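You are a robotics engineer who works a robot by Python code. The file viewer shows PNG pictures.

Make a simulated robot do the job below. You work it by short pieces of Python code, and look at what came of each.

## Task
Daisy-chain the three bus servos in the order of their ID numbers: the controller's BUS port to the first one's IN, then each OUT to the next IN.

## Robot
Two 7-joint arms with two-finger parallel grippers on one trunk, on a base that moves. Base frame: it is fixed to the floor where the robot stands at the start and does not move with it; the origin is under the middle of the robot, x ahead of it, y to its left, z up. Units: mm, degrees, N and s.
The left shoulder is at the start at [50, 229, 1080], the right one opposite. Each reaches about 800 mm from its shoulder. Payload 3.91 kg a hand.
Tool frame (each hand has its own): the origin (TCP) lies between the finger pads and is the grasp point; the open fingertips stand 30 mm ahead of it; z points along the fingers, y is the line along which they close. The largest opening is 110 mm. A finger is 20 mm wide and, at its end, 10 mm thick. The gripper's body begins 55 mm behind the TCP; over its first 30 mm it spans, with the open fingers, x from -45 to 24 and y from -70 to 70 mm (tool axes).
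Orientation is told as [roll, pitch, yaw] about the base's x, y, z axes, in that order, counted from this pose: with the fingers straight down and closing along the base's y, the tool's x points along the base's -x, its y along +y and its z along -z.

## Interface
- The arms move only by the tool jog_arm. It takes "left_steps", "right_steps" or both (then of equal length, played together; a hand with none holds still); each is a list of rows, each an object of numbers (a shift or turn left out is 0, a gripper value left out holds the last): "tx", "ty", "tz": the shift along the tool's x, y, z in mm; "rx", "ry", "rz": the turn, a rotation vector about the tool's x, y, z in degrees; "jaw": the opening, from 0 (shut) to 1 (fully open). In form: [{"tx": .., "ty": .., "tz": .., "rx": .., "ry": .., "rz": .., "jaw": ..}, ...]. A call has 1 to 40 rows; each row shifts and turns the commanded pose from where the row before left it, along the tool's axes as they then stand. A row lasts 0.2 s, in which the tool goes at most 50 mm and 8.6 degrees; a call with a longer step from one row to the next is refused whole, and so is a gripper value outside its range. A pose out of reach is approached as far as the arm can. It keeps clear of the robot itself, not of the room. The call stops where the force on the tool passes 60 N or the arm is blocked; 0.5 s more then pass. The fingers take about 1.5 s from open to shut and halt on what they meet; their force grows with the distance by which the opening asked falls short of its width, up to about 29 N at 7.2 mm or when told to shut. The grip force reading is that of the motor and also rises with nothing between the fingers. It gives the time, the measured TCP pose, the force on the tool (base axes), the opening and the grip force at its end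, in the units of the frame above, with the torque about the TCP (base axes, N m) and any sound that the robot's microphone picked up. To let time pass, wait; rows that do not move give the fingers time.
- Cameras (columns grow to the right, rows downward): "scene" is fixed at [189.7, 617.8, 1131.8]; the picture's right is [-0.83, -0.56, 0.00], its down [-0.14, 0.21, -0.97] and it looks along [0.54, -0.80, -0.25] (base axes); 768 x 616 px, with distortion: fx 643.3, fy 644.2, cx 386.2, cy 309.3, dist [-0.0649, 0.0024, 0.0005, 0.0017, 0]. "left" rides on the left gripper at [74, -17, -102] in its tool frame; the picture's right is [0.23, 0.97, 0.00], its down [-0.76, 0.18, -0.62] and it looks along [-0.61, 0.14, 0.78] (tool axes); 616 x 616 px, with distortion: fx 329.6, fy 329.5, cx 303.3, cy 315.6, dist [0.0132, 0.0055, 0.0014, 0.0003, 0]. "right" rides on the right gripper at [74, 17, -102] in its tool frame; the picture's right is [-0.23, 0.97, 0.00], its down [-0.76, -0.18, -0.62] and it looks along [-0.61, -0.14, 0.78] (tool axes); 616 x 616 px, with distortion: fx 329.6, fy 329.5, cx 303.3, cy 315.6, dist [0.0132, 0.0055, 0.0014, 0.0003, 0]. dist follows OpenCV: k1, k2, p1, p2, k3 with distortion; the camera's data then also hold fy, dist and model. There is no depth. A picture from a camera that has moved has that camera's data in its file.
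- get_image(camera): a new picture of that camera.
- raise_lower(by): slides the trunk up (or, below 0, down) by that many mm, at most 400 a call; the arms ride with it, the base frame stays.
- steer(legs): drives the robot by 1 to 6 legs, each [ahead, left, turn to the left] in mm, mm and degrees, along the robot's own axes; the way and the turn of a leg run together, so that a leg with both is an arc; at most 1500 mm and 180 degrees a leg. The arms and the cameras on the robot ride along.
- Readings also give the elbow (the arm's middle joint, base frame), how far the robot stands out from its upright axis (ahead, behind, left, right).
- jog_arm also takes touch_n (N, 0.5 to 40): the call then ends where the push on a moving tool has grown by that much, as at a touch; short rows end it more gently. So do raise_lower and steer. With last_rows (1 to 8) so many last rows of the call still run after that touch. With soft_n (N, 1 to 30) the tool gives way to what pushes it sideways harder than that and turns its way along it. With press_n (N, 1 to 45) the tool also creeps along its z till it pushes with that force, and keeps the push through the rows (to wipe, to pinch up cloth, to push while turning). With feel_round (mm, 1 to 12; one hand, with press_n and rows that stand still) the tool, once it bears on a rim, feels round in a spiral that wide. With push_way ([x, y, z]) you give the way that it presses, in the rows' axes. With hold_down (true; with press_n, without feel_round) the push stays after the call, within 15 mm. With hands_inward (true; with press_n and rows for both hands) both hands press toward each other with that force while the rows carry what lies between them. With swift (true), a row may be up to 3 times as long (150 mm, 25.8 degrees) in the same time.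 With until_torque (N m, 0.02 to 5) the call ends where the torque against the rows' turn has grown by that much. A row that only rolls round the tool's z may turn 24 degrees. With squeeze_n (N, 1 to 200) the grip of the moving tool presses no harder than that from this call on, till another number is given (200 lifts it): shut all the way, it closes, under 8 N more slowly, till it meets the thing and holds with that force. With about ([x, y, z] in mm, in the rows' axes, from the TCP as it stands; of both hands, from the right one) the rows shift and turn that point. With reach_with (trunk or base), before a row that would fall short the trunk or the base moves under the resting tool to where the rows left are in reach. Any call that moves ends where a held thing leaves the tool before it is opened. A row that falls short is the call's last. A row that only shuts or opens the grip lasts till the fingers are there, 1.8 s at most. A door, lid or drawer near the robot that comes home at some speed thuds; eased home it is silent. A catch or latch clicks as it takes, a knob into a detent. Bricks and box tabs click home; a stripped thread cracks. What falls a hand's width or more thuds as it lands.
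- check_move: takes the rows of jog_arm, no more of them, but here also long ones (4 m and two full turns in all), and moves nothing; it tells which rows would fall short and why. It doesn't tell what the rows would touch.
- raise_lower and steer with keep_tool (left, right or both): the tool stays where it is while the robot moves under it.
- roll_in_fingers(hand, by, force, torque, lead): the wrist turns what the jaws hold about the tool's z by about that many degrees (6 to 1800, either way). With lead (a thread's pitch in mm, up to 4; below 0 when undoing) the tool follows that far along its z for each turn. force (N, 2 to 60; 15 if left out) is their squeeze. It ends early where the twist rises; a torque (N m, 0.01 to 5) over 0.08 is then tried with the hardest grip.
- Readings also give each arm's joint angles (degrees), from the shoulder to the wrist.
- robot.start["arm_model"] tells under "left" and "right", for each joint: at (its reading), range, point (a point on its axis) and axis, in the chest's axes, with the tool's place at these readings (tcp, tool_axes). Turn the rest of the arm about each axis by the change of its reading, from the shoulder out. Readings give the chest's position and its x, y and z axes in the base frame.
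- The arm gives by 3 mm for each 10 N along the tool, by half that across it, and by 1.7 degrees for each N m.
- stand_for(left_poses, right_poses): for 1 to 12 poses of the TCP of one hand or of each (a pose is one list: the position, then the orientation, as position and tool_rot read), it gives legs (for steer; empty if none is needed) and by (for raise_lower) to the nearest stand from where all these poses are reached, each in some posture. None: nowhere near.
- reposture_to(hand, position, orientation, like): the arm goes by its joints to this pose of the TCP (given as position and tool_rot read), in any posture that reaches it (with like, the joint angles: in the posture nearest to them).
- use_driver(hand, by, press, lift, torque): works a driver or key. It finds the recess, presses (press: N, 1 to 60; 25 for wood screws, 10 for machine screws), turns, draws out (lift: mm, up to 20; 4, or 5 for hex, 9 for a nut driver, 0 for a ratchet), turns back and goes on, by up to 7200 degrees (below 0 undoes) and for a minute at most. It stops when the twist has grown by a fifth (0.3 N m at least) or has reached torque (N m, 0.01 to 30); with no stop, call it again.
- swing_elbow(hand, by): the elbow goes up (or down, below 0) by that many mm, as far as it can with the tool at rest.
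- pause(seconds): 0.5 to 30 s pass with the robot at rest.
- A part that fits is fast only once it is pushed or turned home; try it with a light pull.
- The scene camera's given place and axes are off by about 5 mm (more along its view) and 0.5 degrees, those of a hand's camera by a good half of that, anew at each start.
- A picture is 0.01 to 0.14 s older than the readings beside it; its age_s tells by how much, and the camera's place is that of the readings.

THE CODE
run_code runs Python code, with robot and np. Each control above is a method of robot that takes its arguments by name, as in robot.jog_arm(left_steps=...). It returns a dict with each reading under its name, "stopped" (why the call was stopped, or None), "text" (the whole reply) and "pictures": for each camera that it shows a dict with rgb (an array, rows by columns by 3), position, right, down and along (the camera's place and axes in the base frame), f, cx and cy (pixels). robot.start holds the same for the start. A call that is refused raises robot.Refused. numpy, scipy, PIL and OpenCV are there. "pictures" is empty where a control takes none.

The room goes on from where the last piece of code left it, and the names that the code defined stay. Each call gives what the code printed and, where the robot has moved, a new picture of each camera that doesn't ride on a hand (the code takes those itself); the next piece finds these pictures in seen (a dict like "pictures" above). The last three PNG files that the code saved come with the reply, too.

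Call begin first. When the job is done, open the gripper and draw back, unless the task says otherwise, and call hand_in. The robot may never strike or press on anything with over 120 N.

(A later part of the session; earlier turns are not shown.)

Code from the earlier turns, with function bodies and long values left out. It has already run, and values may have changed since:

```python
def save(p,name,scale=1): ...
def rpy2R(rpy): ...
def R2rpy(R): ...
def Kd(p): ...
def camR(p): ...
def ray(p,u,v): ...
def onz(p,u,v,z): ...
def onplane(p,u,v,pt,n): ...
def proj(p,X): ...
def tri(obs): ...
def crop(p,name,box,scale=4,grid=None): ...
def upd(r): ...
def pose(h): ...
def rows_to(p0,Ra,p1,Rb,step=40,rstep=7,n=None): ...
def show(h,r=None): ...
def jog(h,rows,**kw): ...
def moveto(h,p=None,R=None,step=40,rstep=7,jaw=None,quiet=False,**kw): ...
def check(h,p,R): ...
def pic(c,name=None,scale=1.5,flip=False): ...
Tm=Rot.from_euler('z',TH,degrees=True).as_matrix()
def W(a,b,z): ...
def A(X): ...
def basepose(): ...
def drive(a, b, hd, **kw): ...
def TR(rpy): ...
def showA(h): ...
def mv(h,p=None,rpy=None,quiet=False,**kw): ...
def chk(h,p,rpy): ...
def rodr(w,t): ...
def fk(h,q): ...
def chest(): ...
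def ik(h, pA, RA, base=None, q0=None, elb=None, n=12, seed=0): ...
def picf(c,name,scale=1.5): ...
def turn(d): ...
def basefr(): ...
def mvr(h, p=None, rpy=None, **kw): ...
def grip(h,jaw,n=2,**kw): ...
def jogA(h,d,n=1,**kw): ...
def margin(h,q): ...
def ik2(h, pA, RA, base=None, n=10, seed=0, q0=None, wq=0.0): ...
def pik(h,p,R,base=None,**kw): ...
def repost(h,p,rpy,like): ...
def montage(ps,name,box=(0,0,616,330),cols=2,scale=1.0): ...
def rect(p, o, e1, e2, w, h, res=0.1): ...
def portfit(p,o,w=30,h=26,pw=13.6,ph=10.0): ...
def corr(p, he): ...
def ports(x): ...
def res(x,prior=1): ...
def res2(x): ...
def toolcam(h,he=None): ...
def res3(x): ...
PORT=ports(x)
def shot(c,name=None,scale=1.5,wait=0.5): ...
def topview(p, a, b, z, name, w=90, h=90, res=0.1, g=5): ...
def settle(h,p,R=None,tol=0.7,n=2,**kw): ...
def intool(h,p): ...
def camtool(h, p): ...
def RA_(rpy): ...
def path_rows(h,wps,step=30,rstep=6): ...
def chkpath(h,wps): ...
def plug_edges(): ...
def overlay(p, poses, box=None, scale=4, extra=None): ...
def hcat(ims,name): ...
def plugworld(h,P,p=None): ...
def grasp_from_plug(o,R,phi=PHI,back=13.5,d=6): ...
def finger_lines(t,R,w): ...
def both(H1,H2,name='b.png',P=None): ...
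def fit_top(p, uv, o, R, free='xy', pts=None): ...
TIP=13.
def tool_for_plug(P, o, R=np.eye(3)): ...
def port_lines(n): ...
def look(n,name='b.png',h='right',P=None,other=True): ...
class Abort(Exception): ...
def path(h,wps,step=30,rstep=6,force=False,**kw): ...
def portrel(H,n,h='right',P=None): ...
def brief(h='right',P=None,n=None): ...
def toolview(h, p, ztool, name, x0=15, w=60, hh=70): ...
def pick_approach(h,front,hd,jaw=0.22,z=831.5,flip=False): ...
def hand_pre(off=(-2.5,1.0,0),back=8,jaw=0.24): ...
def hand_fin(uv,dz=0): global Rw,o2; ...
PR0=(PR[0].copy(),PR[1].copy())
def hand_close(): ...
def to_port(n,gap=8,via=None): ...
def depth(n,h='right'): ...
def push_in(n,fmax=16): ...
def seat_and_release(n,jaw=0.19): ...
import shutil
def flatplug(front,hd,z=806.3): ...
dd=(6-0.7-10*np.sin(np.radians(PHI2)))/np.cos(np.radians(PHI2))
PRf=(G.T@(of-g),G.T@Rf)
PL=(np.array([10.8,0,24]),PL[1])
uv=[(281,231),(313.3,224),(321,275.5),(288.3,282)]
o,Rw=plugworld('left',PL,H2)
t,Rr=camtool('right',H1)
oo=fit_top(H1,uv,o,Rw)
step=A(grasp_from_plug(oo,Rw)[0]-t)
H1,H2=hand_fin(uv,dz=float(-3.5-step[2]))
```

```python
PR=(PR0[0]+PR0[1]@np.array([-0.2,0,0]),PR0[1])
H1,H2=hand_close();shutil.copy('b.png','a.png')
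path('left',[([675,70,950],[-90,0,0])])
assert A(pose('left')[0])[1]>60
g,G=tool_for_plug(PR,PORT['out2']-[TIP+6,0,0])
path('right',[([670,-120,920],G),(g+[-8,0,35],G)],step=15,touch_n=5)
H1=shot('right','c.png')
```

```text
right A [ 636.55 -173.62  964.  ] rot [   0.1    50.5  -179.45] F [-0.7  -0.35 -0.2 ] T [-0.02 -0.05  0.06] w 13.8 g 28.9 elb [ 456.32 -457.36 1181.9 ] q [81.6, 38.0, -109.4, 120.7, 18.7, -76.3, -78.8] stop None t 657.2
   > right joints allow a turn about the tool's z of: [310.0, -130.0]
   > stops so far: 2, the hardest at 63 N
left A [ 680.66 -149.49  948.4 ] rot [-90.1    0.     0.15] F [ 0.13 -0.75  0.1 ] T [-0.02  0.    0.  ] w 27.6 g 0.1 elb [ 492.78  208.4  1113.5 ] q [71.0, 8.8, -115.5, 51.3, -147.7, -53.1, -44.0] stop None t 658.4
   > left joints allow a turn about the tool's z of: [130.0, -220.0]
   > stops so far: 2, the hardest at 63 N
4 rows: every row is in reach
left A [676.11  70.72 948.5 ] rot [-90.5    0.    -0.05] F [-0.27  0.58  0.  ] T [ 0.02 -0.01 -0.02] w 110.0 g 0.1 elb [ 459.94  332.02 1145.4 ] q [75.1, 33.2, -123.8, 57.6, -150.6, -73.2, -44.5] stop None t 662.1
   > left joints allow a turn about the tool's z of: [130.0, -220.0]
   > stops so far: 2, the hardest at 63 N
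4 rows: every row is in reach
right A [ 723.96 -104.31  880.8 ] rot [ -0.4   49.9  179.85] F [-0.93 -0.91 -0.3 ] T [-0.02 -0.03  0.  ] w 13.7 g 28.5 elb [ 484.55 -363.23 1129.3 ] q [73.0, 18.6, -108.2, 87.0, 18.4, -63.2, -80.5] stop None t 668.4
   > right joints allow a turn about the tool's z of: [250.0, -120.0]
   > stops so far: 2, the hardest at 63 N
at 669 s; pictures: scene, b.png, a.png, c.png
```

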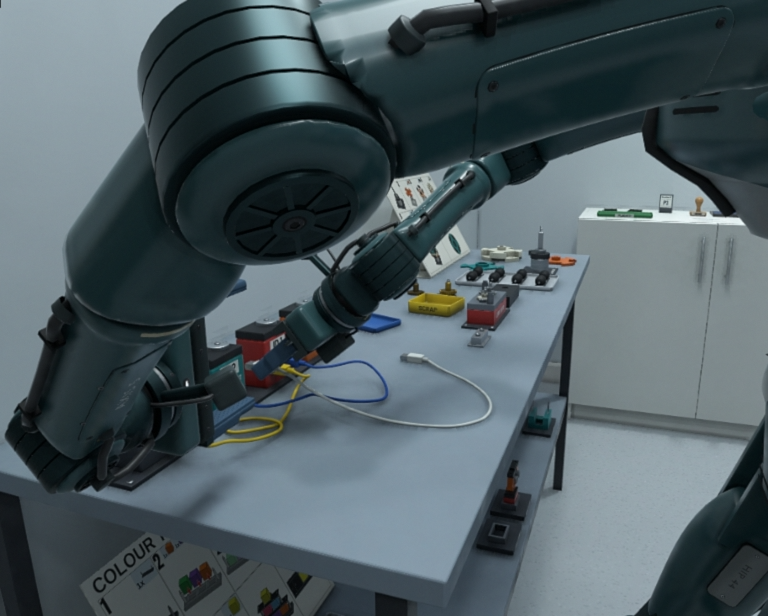

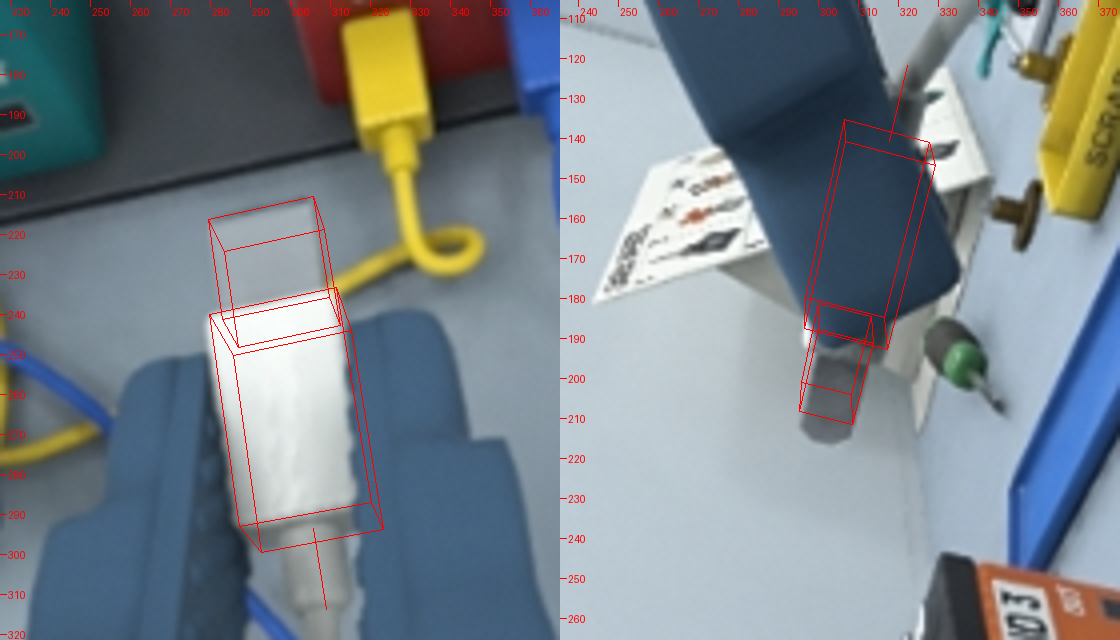

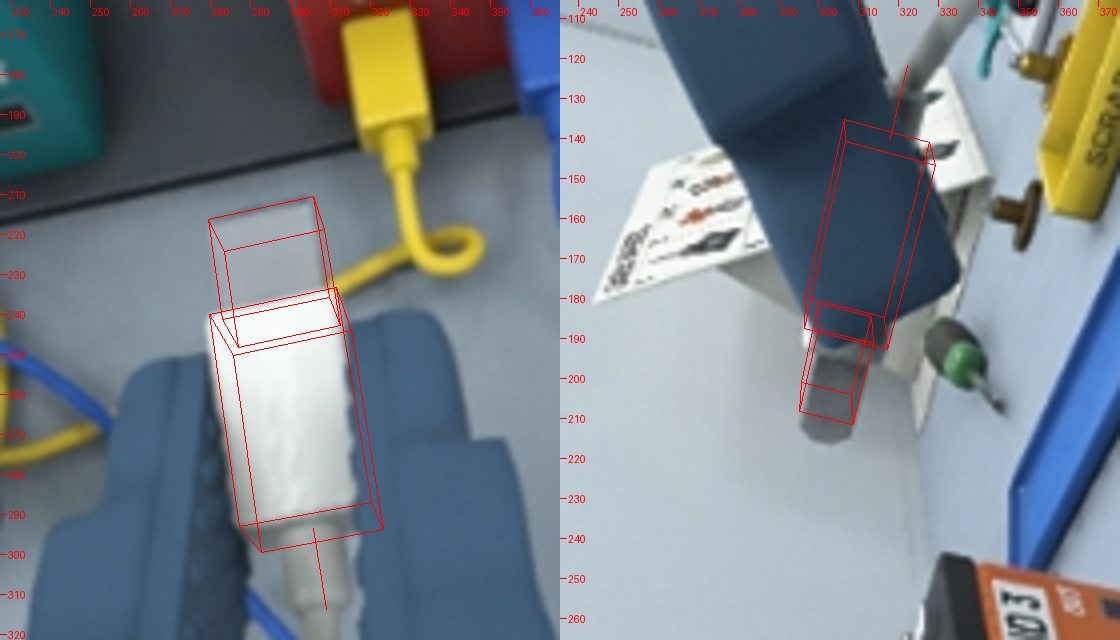

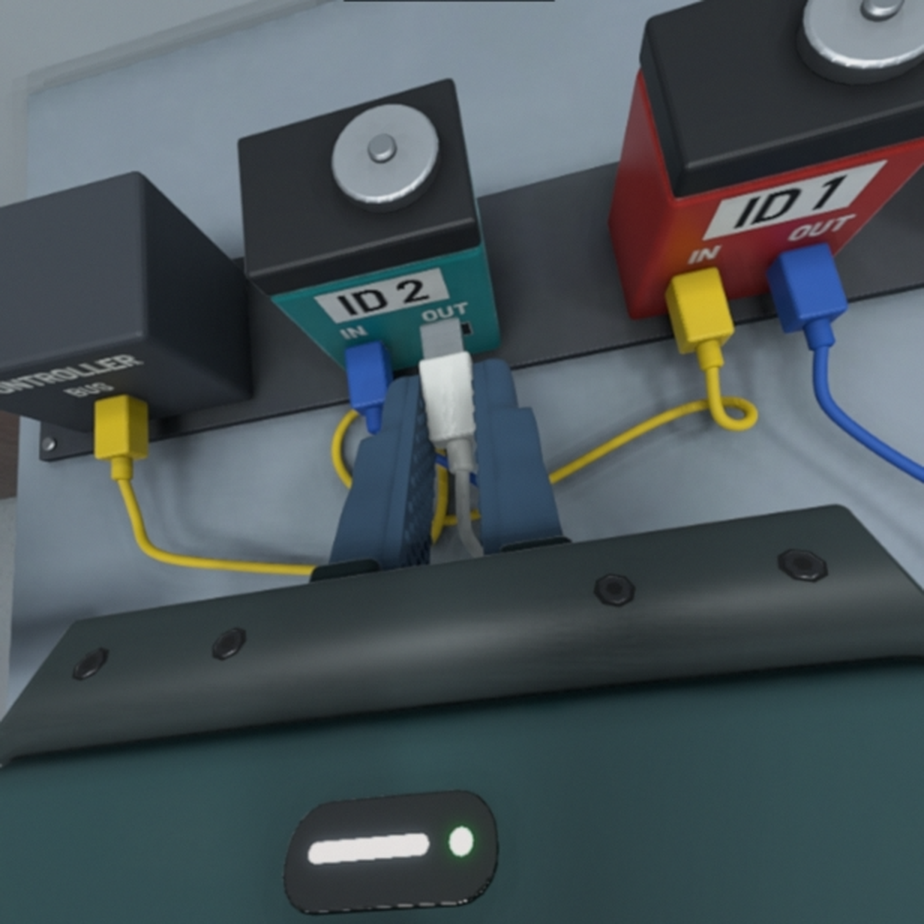

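```python
path('right',[(g+[-1,0,15],G),(g,G)],step=4,touch_n=3)
H1,H2=look('out2');rel=portrel(H1,'out2');save(H1,'c.png',1.5)
```

```text
2 rows: every row is in reach
right A [ 734.27 -103.76  845.6 ] rot [   0.3    49.9  -179.55] F [-0.06  0.63  1.3 ] T [-0.01  0.    0.01] w 13.7 g 29.1 elb [ 482.05 -344.15 1112.9 ] q [69.7, 15.4, -110.2, 78.9, 15.6, -58.7, -78.7] stop None t 671.3
   > right joints allow a turn about the tool's z of: [250.0, -120.0]
   > stops so far: 2, the hardest at 63 N
tip by camera pose [-7.17 -1.07  0.47]
port seen [ 0.   0.1 -1.8] 0.96 port - tip [ 7.17  1.17 -2.27] plug axis [ 1.  0. -0.] wide [-0.  1. -0.]
at 672 s; pictures: scene, b.png, c.png
```

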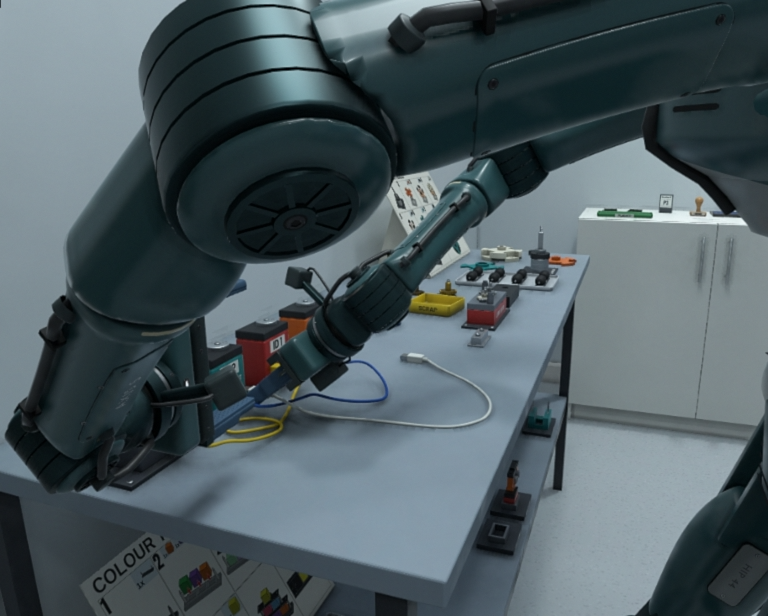

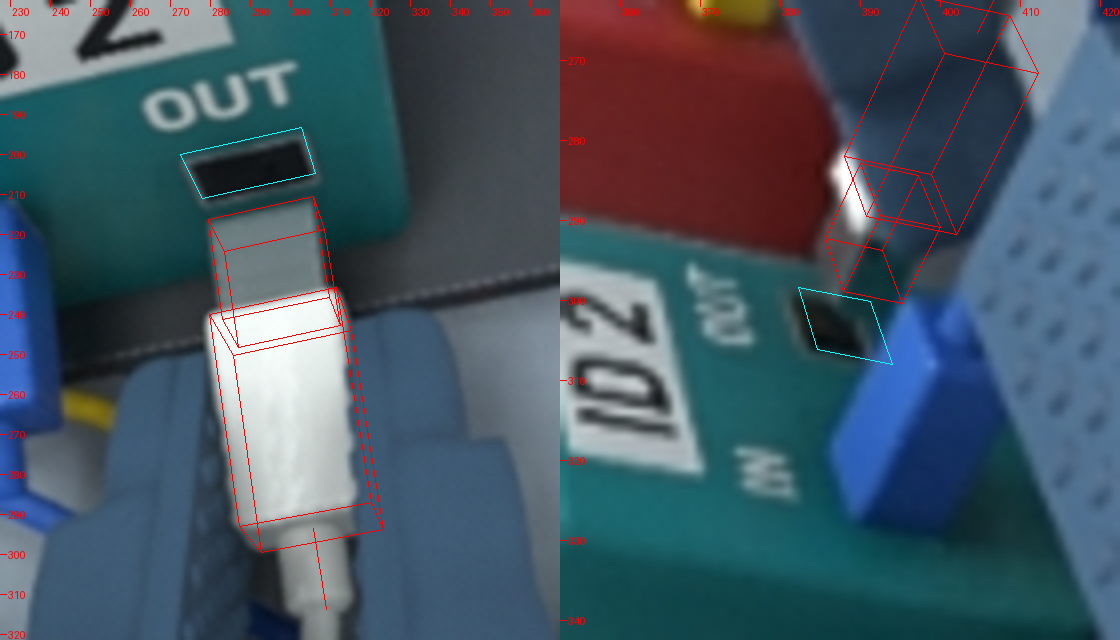

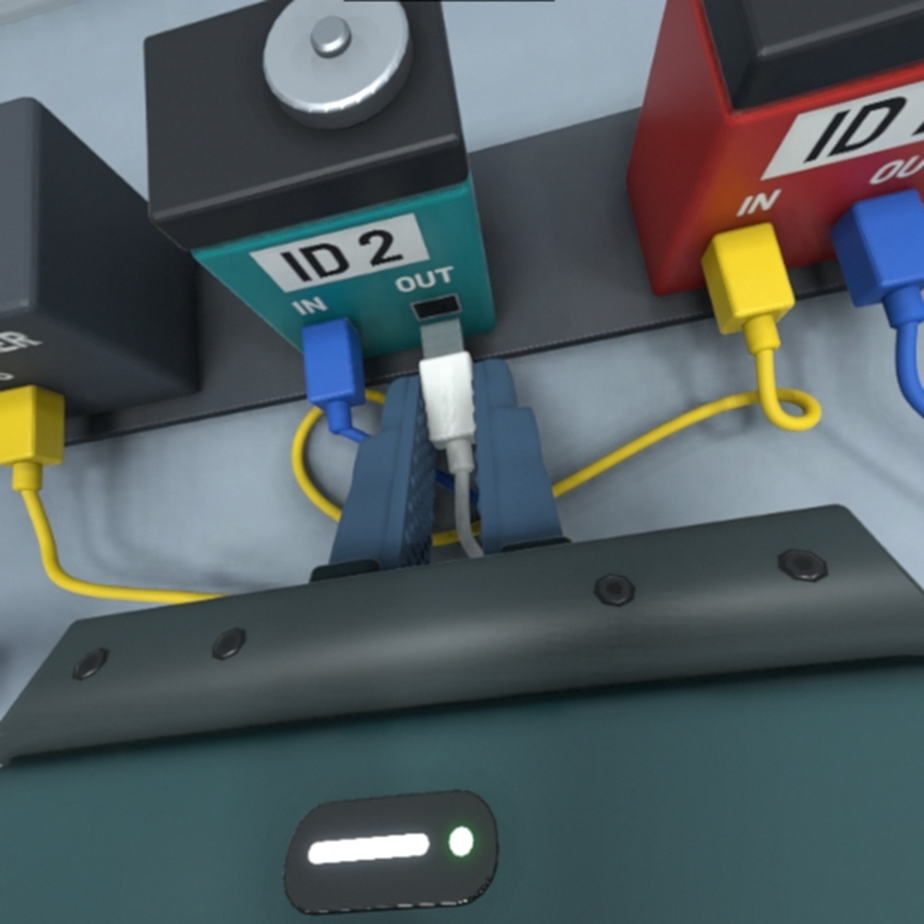

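```python
import inspect
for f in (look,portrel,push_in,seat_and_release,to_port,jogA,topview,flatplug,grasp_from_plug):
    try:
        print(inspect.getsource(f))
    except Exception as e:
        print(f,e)
showA()
```

```text
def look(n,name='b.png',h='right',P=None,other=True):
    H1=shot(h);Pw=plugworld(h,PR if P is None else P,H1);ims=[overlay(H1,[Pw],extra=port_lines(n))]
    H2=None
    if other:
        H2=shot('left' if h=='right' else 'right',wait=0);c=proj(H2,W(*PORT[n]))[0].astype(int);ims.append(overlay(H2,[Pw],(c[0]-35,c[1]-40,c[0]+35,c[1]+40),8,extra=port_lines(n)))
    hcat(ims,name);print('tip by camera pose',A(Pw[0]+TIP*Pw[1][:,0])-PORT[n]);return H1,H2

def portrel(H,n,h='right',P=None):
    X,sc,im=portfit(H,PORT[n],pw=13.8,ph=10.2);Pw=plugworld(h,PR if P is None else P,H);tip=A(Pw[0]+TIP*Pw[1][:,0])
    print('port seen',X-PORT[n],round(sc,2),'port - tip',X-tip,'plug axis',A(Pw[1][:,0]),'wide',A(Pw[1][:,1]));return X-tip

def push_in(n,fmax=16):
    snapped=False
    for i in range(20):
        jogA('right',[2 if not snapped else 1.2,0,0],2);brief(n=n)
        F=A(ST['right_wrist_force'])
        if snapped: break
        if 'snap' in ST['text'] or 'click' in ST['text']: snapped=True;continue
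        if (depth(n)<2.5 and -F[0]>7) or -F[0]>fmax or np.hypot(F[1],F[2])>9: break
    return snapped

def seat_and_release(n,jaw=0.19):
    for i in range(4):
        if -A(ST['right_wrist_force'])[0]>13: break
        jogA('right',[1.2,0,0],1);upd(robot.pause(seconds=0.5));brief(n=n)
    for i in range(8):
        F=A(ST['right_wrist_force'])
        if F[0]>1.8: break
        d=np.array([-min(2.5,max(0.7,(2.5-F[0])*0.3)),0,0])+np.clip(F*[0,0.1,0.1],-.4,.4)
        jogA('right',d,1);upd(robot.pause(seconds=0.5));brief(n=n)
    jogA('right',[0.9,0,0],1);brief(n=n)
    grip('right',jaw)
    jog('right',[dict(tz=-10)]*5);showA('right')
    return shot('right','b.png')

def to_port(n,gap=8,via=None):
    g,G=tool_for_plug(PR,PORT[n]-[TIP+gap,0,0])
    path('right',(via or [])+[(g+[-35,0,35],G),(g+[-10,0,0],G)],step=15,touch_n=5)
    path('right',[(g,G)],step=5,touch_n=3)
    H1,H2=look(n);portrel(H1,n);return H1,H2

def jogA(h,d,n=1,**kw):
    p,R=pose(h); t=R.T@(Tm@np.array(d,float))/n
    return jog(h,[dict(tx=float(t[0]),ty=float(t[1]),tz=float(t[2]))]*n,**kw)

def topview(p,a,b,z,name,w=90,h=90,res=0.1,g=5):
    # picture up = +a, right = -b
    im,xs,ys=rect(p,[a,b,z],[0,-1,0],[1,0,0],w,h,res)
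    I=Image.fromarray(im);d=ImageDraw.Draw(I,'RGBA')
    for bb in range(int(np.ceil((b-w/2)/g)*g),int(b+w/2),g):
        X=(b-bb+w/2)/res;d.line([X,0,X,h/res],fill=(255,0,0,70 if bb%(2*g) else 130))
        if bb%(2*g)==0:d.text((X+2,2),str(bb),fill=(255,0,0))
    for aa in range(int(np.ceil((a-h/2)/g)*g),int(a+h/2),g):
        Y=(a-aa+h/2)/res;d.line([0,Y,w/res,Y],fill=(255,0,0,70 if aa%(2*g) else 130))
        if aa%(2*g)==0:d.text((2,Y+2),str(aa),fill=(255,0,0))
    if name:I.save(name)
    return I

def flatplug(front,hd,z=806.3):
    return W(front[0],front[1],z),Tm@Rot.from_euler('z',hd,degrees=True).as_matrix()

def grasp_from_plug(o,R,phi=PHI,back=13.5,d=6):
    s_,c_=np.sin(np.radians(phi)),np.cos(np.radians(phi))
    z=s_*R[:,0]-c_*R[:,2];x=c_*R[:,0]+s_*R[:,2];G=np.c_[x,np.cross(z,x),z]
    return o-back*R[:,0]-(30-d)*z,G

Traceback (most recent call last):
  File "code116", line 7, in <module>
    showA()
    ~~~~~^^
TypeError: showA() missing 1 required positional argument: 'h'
at 672 s; pictures: none, as the robot has not moved
```

```python
showA('right');showA('left')
jogA('right',[3,1.1,-0.4],2)
H1,H2=look('out2');portrel(H1,'out2')
```

```text
right A [ 734.29 -103.66  845.9 ] rot [   0.4    50.   -179.35] F [-0.15  0.24  0.1 ] T [-0.02  0.    0.01] w 13.7 g 29.0 elb [ 482.05 -344.15 1112.9 ] q [69.7, 15.4, -110.1, 79.0, 15.6, -58.7, -78.7] stop None t 671.8
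   > stops so far: 2, the hardest at 63 N
left A [676.18  70.6  948.5 ] rot [-90.5    0.    -0.05] F [-0.68 -0.25  0.5 ] T [ 0.   -0.03 -0.03] w 110.0 g 0.1 elb [ 459.92  330.18 1143.4 ] q [74.8, 33.0, -123.8, 57.2, -150.5, -73.3, -44.6] stop None t 671.8
   > stops so far: 2, the hardest at 63 N
tip by camera pose [-3.11  0.91  0.42]
port seen [0.  0.7 0. ] 0.8 port - tip [ 3.11 -0.21 -0.42] plug axis [ 1.  0. -0.] wide [-0.    1.   -0.01]
at 673 s; pictures: scene, b.png
```

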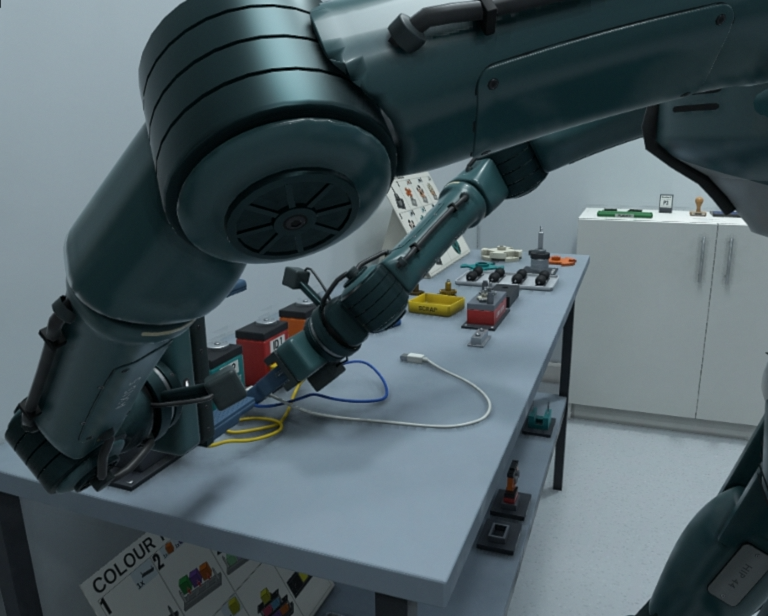

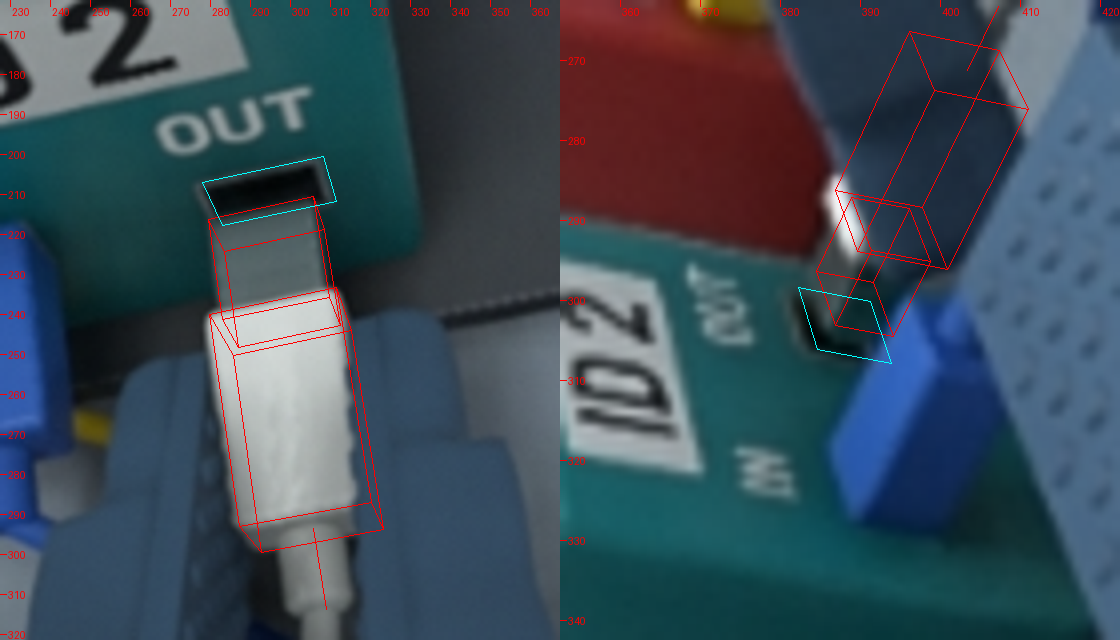

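```python
ok=push_in('out2');print(ok)
H1,H2=look('out2')
```

```text
tip [-0.49  0.55 -1.34] F [-0.34 -0.13  0.9 ] T [-0.03  0.01  0.03] w 13.7 []
tip [ 1.07  1.4  -0.79] F [-2.89 -1.37  0.6 ] T [-0.02  0.03 -0.06] w 13.7 []
tip [ 3.69  0.78 -0.48] F [-2.66 -2.15  1.3 ] T [-0.03 -0.04 -0.06] w 13.7 []
tip [ 3.82  1.37 -1.18] F [-4.31 -2.17  2.5 ] T [-0.05 -0.02 -0.09] w 13.7 []
tip [5.72 1.05 0.32] F [-3.   -2.68  2.9 ] T [-0.02 -0.05 -0.11] w 13.7 []
tip [ 8.02  0.67 -1.24] F [-5.27 -3.18  3.4 ] T [-0.08 -0.01 -0.12] w 13.7 []
tip [ 8.78  2.14 -0.64] F [-7.64 -3.65  4.9 ] T [-0.06 -0.06 -0.14] w 13.7 []
tip [9.02 0.09 0.41] F [-11.26  -5.05   3.1 ] T [-0.09  0.01 -0.18] w 13.7 []
tip [11.6   1.16  0.76] F [-9.09 -3.71  4.2 ] T [-0.04 -0.08 -0.13] w 13.7 ['heard: snap']
tip [13.4   0.95  0.16] F [-9.49 -4.54  4.7 ] T [-0.04 -0.03 -0.11] w 13.7 []
True
tip by camera pose [12.01  0.07  0.27]
at 680 s; pictures: scene, b.png
```

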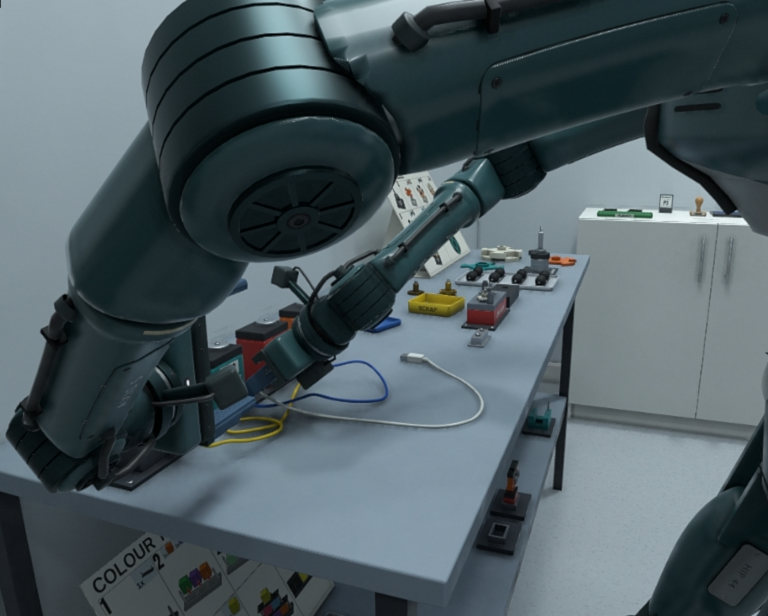

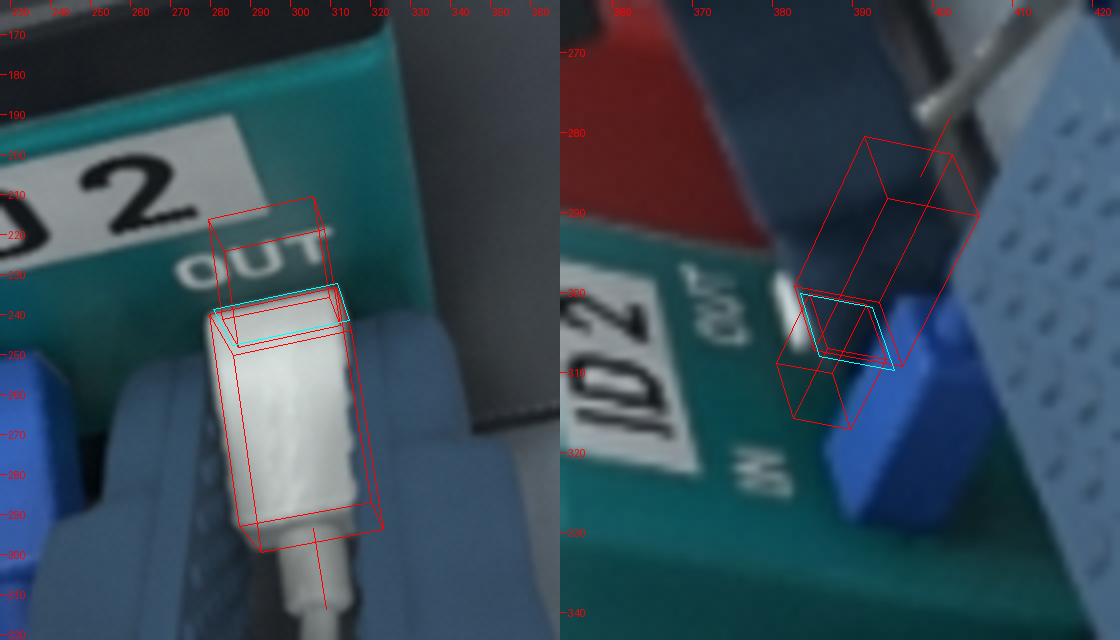

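```python
H=seat_and_release('out2')
```

```text
tip [13.52  0.94  0.26] F [-12.91  -5.08   4.3 ] T [-0.07 -0.03 -0.14] w 13.7 []
tip [13.47  1.02  0.11] F [-14.82  -5.35   6.3 ] T [-0.04 -0.03 -0.15] w 13.7 []
tip [13.47  1.1   0.21] F [-9.71 -4.6   3.1 ] T [-0.08  0.03 -0.09] w 13.7 []
tip [13.45  1.06  0.19] F [-3.58 -0.8   1.8 ] T [-0.03 -0.03  0.04] w 13.7 []
tip [13.45  1.06  0.09] F [-0.85 -0.11  1.3 ] T [ 0.05 -0.04  0.03] w 13.7 []
tip [13.45  0.96  0.06] F [2.9  0.55 3.1 ] T [ 0.02 -0.11  0.06] w 13.7 []
tip [13.51  0.96  0.22] F [2.32 0.27 2.3 ] T [ 0.04 -0.1   0.07] w 13.7 []
right A [ 751.13 -102.8   844.6 ] rot [   0.8    49.7  -179.35] F [-0.27  0.17  0.2 ] T [-0.02 -0.04  0.  ] w 20.7 g 0.0 elb [ 487.14 -340.   1115.4 ] q [69.8, 13.6, -109.5, 74.0, 17.6, -56.0, -81.0] stop None t 686.9
   > right joints allow a turn about the tool's z of: [250.0, -120.0]
   > stops so far: 2, the hardest at 63 N
right A [ 713.07 -102.16  878.7 ] rot [   0.6    49.6  -179.35] F [-0.8   0.09  0.1 ] T [-0.02 -0.01 -0.02] w 20.7 g 0.1 elb [ 486.68 -359.41 1131.6 ] q [72.4, 18.4, -108.9, 88.6, 17.5, -65.2, -79.4] stop None t 688.3
   > right joints allow a turn about the tool's z of: [250.0, -120.0]
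   > stops so far: 2, the hardest at 63 N
at 689 s; pictures: scene, b.png
```

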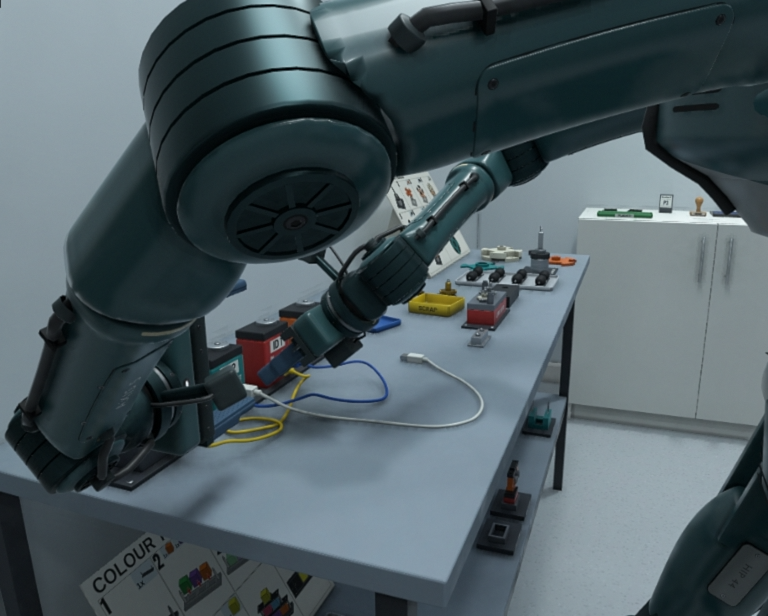

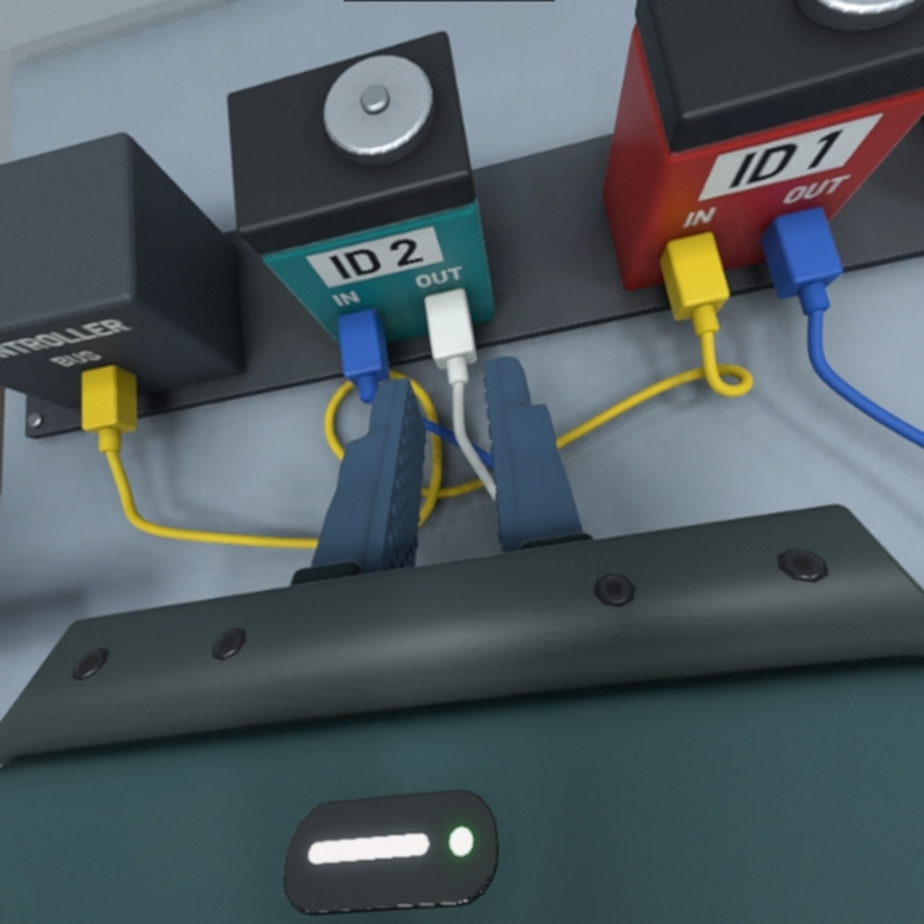

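```python
print(dd,PRf)
S=seen['scene']
print(A(onz(S,[[403,358],[424,358]],806)) if False else '')
of,Rf=flatplug((650,-365),0)
g,G=grasp_from_plug(of,Rf,45,back=7.7,d=dd)
gA=A(g);print(gA)
```

```text
-2.5046681194225955 (array([ 5.44,  0.  , 37.95]), array([[ 0.71,  0.  ,  0.71],
       [-0.  , -1.  ,  0.  ],
       [ 0.71,  0.  , -0.71]]))

[ 619.32 -365.    829.28]
at 689 s; pictures: none, as the robot has not moved
```

```python
GA=Tm.T@G
p0=A(pose('right')[0])
path('right',[(p0+[-25,0,40],None),(gA+[0,0,90],GA),(gA+[0,0,55],GA)],step=25,touch_n=6)
H=shot('right','a.png')
topview(H,640,-365,812.3,'b.png',w=90,h=100)
```

```text
8 rows: every row is in reach
right A [ 620.12 -365.15  881.3 ] rot [ -0.5   45.2  179.65] F [ 0.54 -0.33  0.3 ] T [0.04 0.02 0.01] w 20.7 g 0.0 elb [ 330.62 -561.01 1186.4 ] q [77.8, 67.9, -118.1, 115.8, 8.9, -44.4, -85.9] stop None t 703.5
   > right joints allow a turn about the tool's z of: [360.0, -100.0]
   > stops so far: 2, the hardest at 63 N
at 704 s; pictures: scene, a.png, b.png
```

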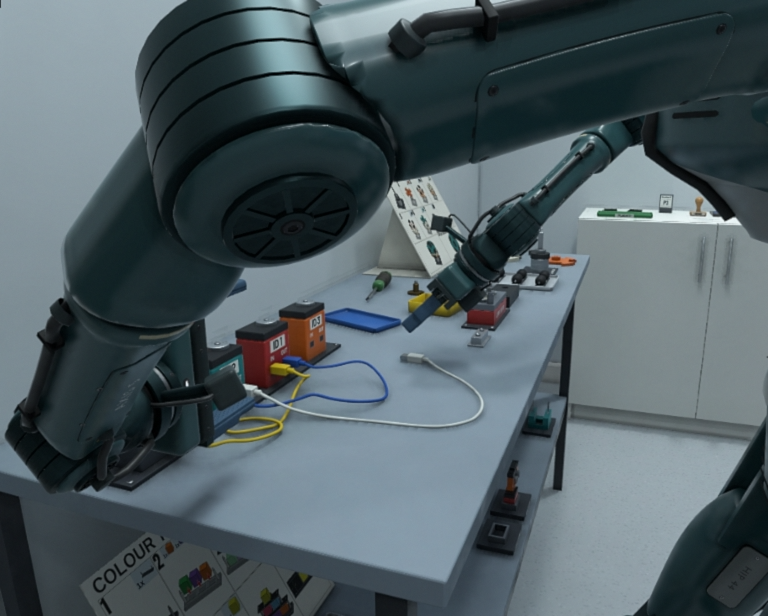

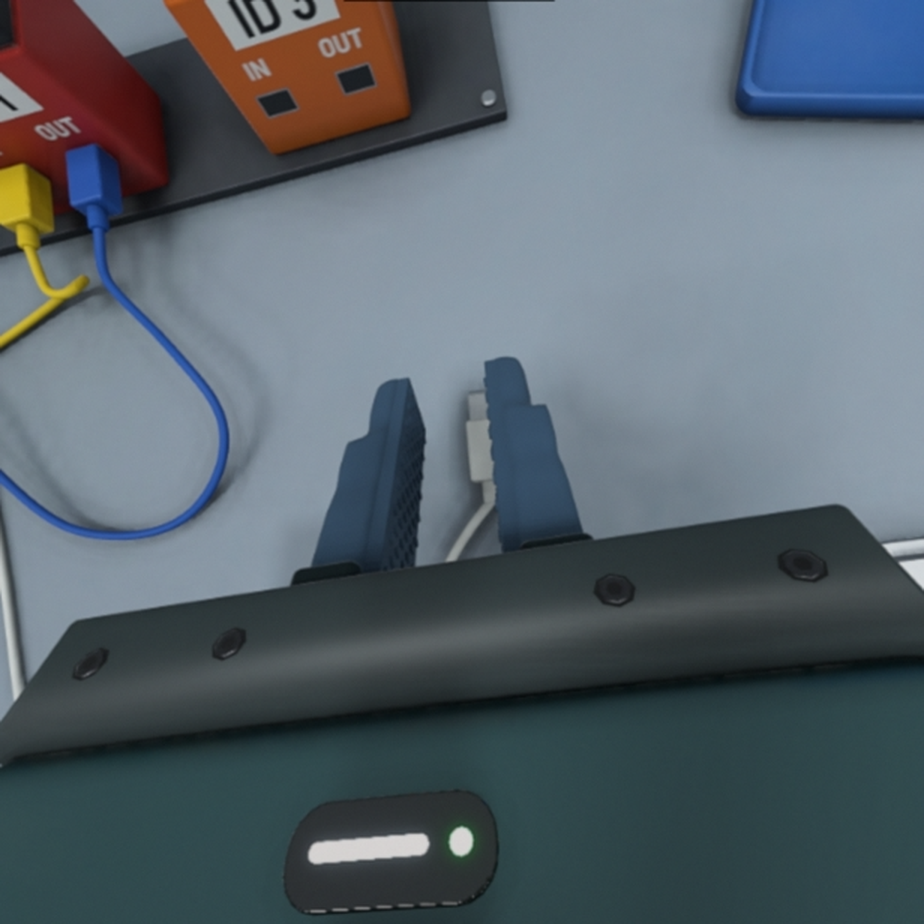

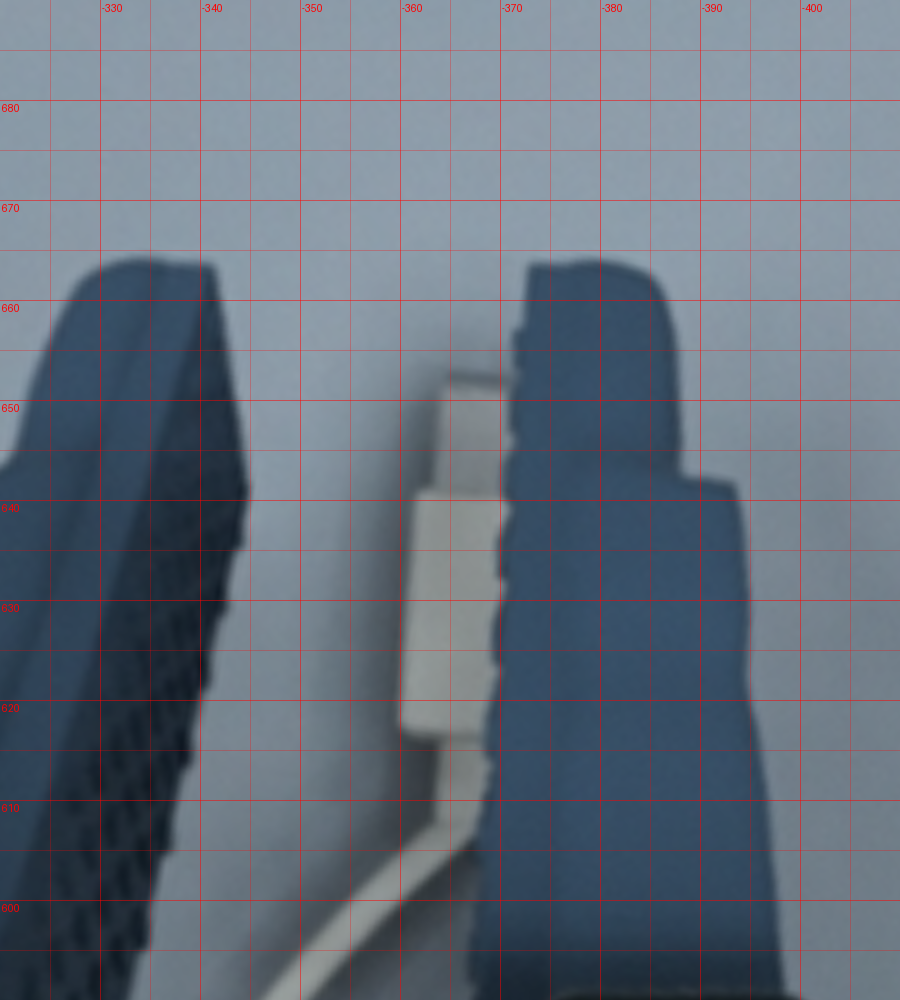

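```python
grip('right',0.42)
jogA('right',[-10,-4,-12],2)
H=shot('right')
topview(H,632,-368,812.3,'b.png',w=70,h=80,res=0.08)
of,Rf=flatplug((640.5,-369),-4.5)
overlay(H,[(of,Rf)],scale=6).save('a.png')
```

```text
right A [ 619.97 -365.32  881.4 ] rot [ -0.4   45.1  179.65] F [ 0.51 -0.02 -0.1 ] T [-0.03  0.01 -0.02] w 45.7 g 0.0 elb [ 329.71 -561.83 1185.6 ] q [77.9, 68.0, -118.1, 115.8, 9.0, -44.4, -86.0] stop None t 705.1
   > right joints allow a turn about the tool's z of: [360.0, -100.0]
   > stops so far: 2, the hardest at 63 N
at 706 s; pictures: scene, b.png, a.png
```

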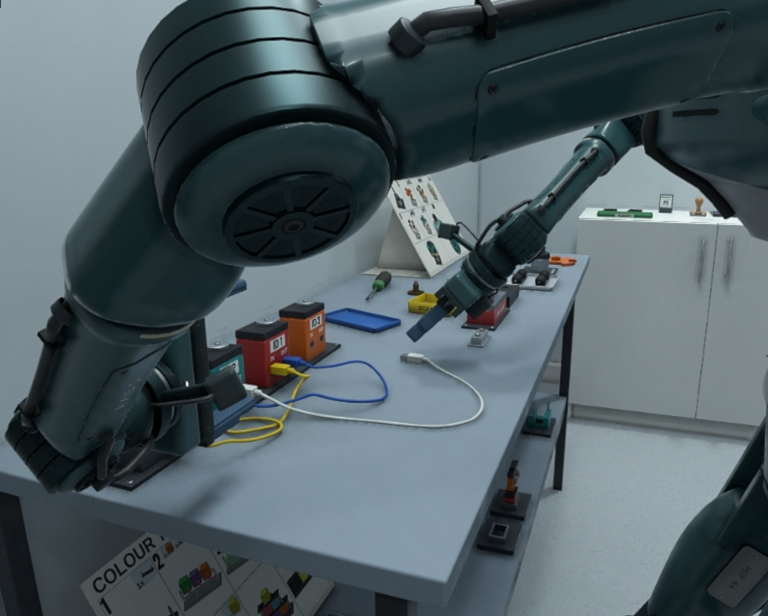

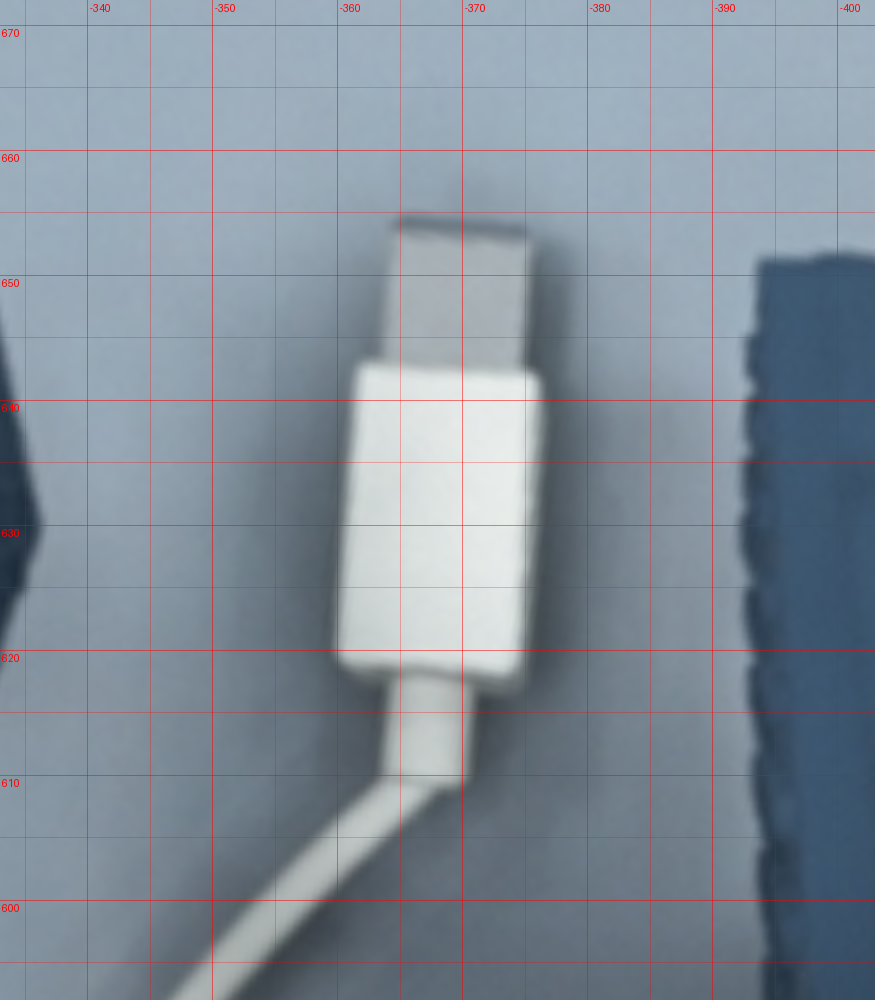

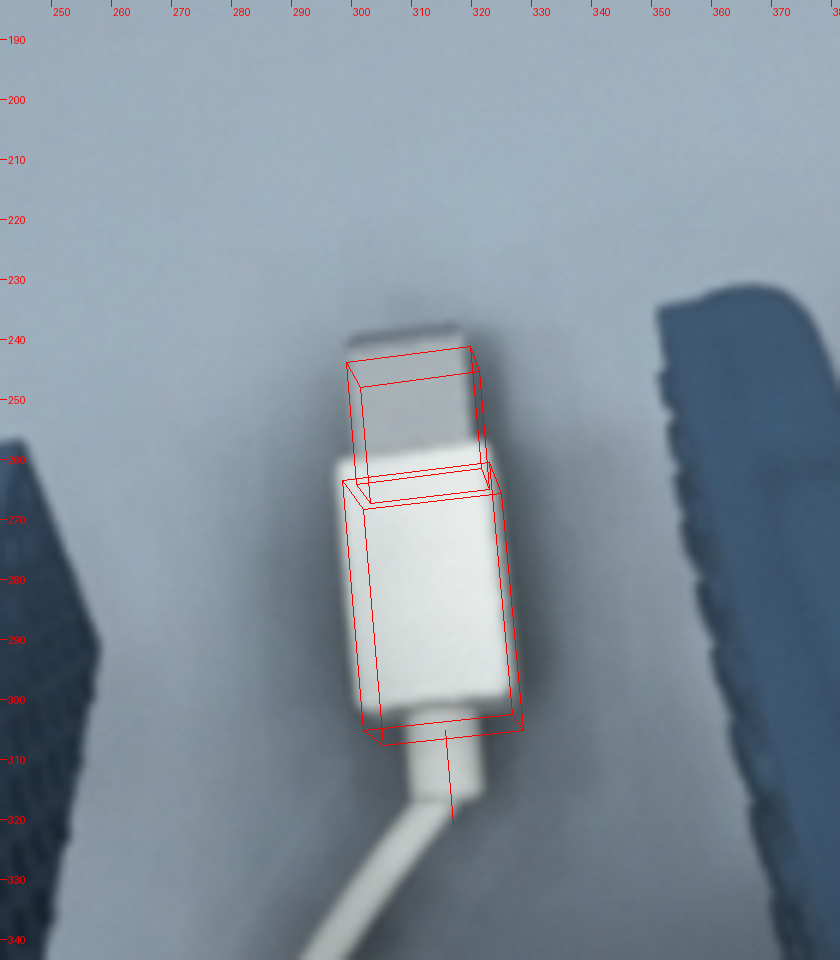

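```python
of,Rf=flatplug((642.4,-368.7),-4.3)
g,G=grasp_from_plug(of,Rf,45,back=7.7,d=dd);gA=A(g);GA=Tm.T@G
grip('right',0.24)
path('right',[(gA+[0,0,15],GA)],step=10,touch_n=4)
H=shot('right')
topview(H,632,-368,812.3,'b.png',w=70,h=80,res=0.08)
overlay(H,[(of,Rf)],scale=6).save('a.png')
t,R=camtool('right',H);print('plug in tool now',R.T@(of-t),' target after 15 down',R.T@(of-(t-[0,0,15])),PRf[0])
```

```text
right A [ 609.59 -368.84  869.9 ] rot [ -0.4   45.1  179.65] F [0.06 0.7  0.9 ] T [-0.01  0.01 -0.03] w 26.8 g 0.0 elb [ 329.8  -563.59 1181.4 ] q [76.8, 68.2, -120.1, 115.6, 4.7, -43.9, -82.5] stop None t 707.6
   > right joints allow a turn about the tool's z of: [360.0, -100.0]
   > stops so far: 2, the hardest at 63 N
1 rows: every row is in reach
right A [ 611.7  -367.28  843.6 ] rot [  0.3   45.3  175.95] F [0.26 0.25 1.1 ] T [-0.01  0.01  0.01] w 26.8 g 0.0 elb [ 345.05 -550.34 1164.4 ] q [72.2, 63.7, -118.8, 112.0, 2.0, -48.3, -76.3] stop None t 709.1
   > right joints allow a turn about the tool's z of: [360.0, -110.0]
   > stops so far: 2, the hardest at 63 N
plug in tool now [-5.75 -1.54 50.14]  target after 15 down [ 4.88 -1.5  39.56] [ 5.44  0.   37.95]
at 710 s; pictures: scene, b.png, a.png
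```

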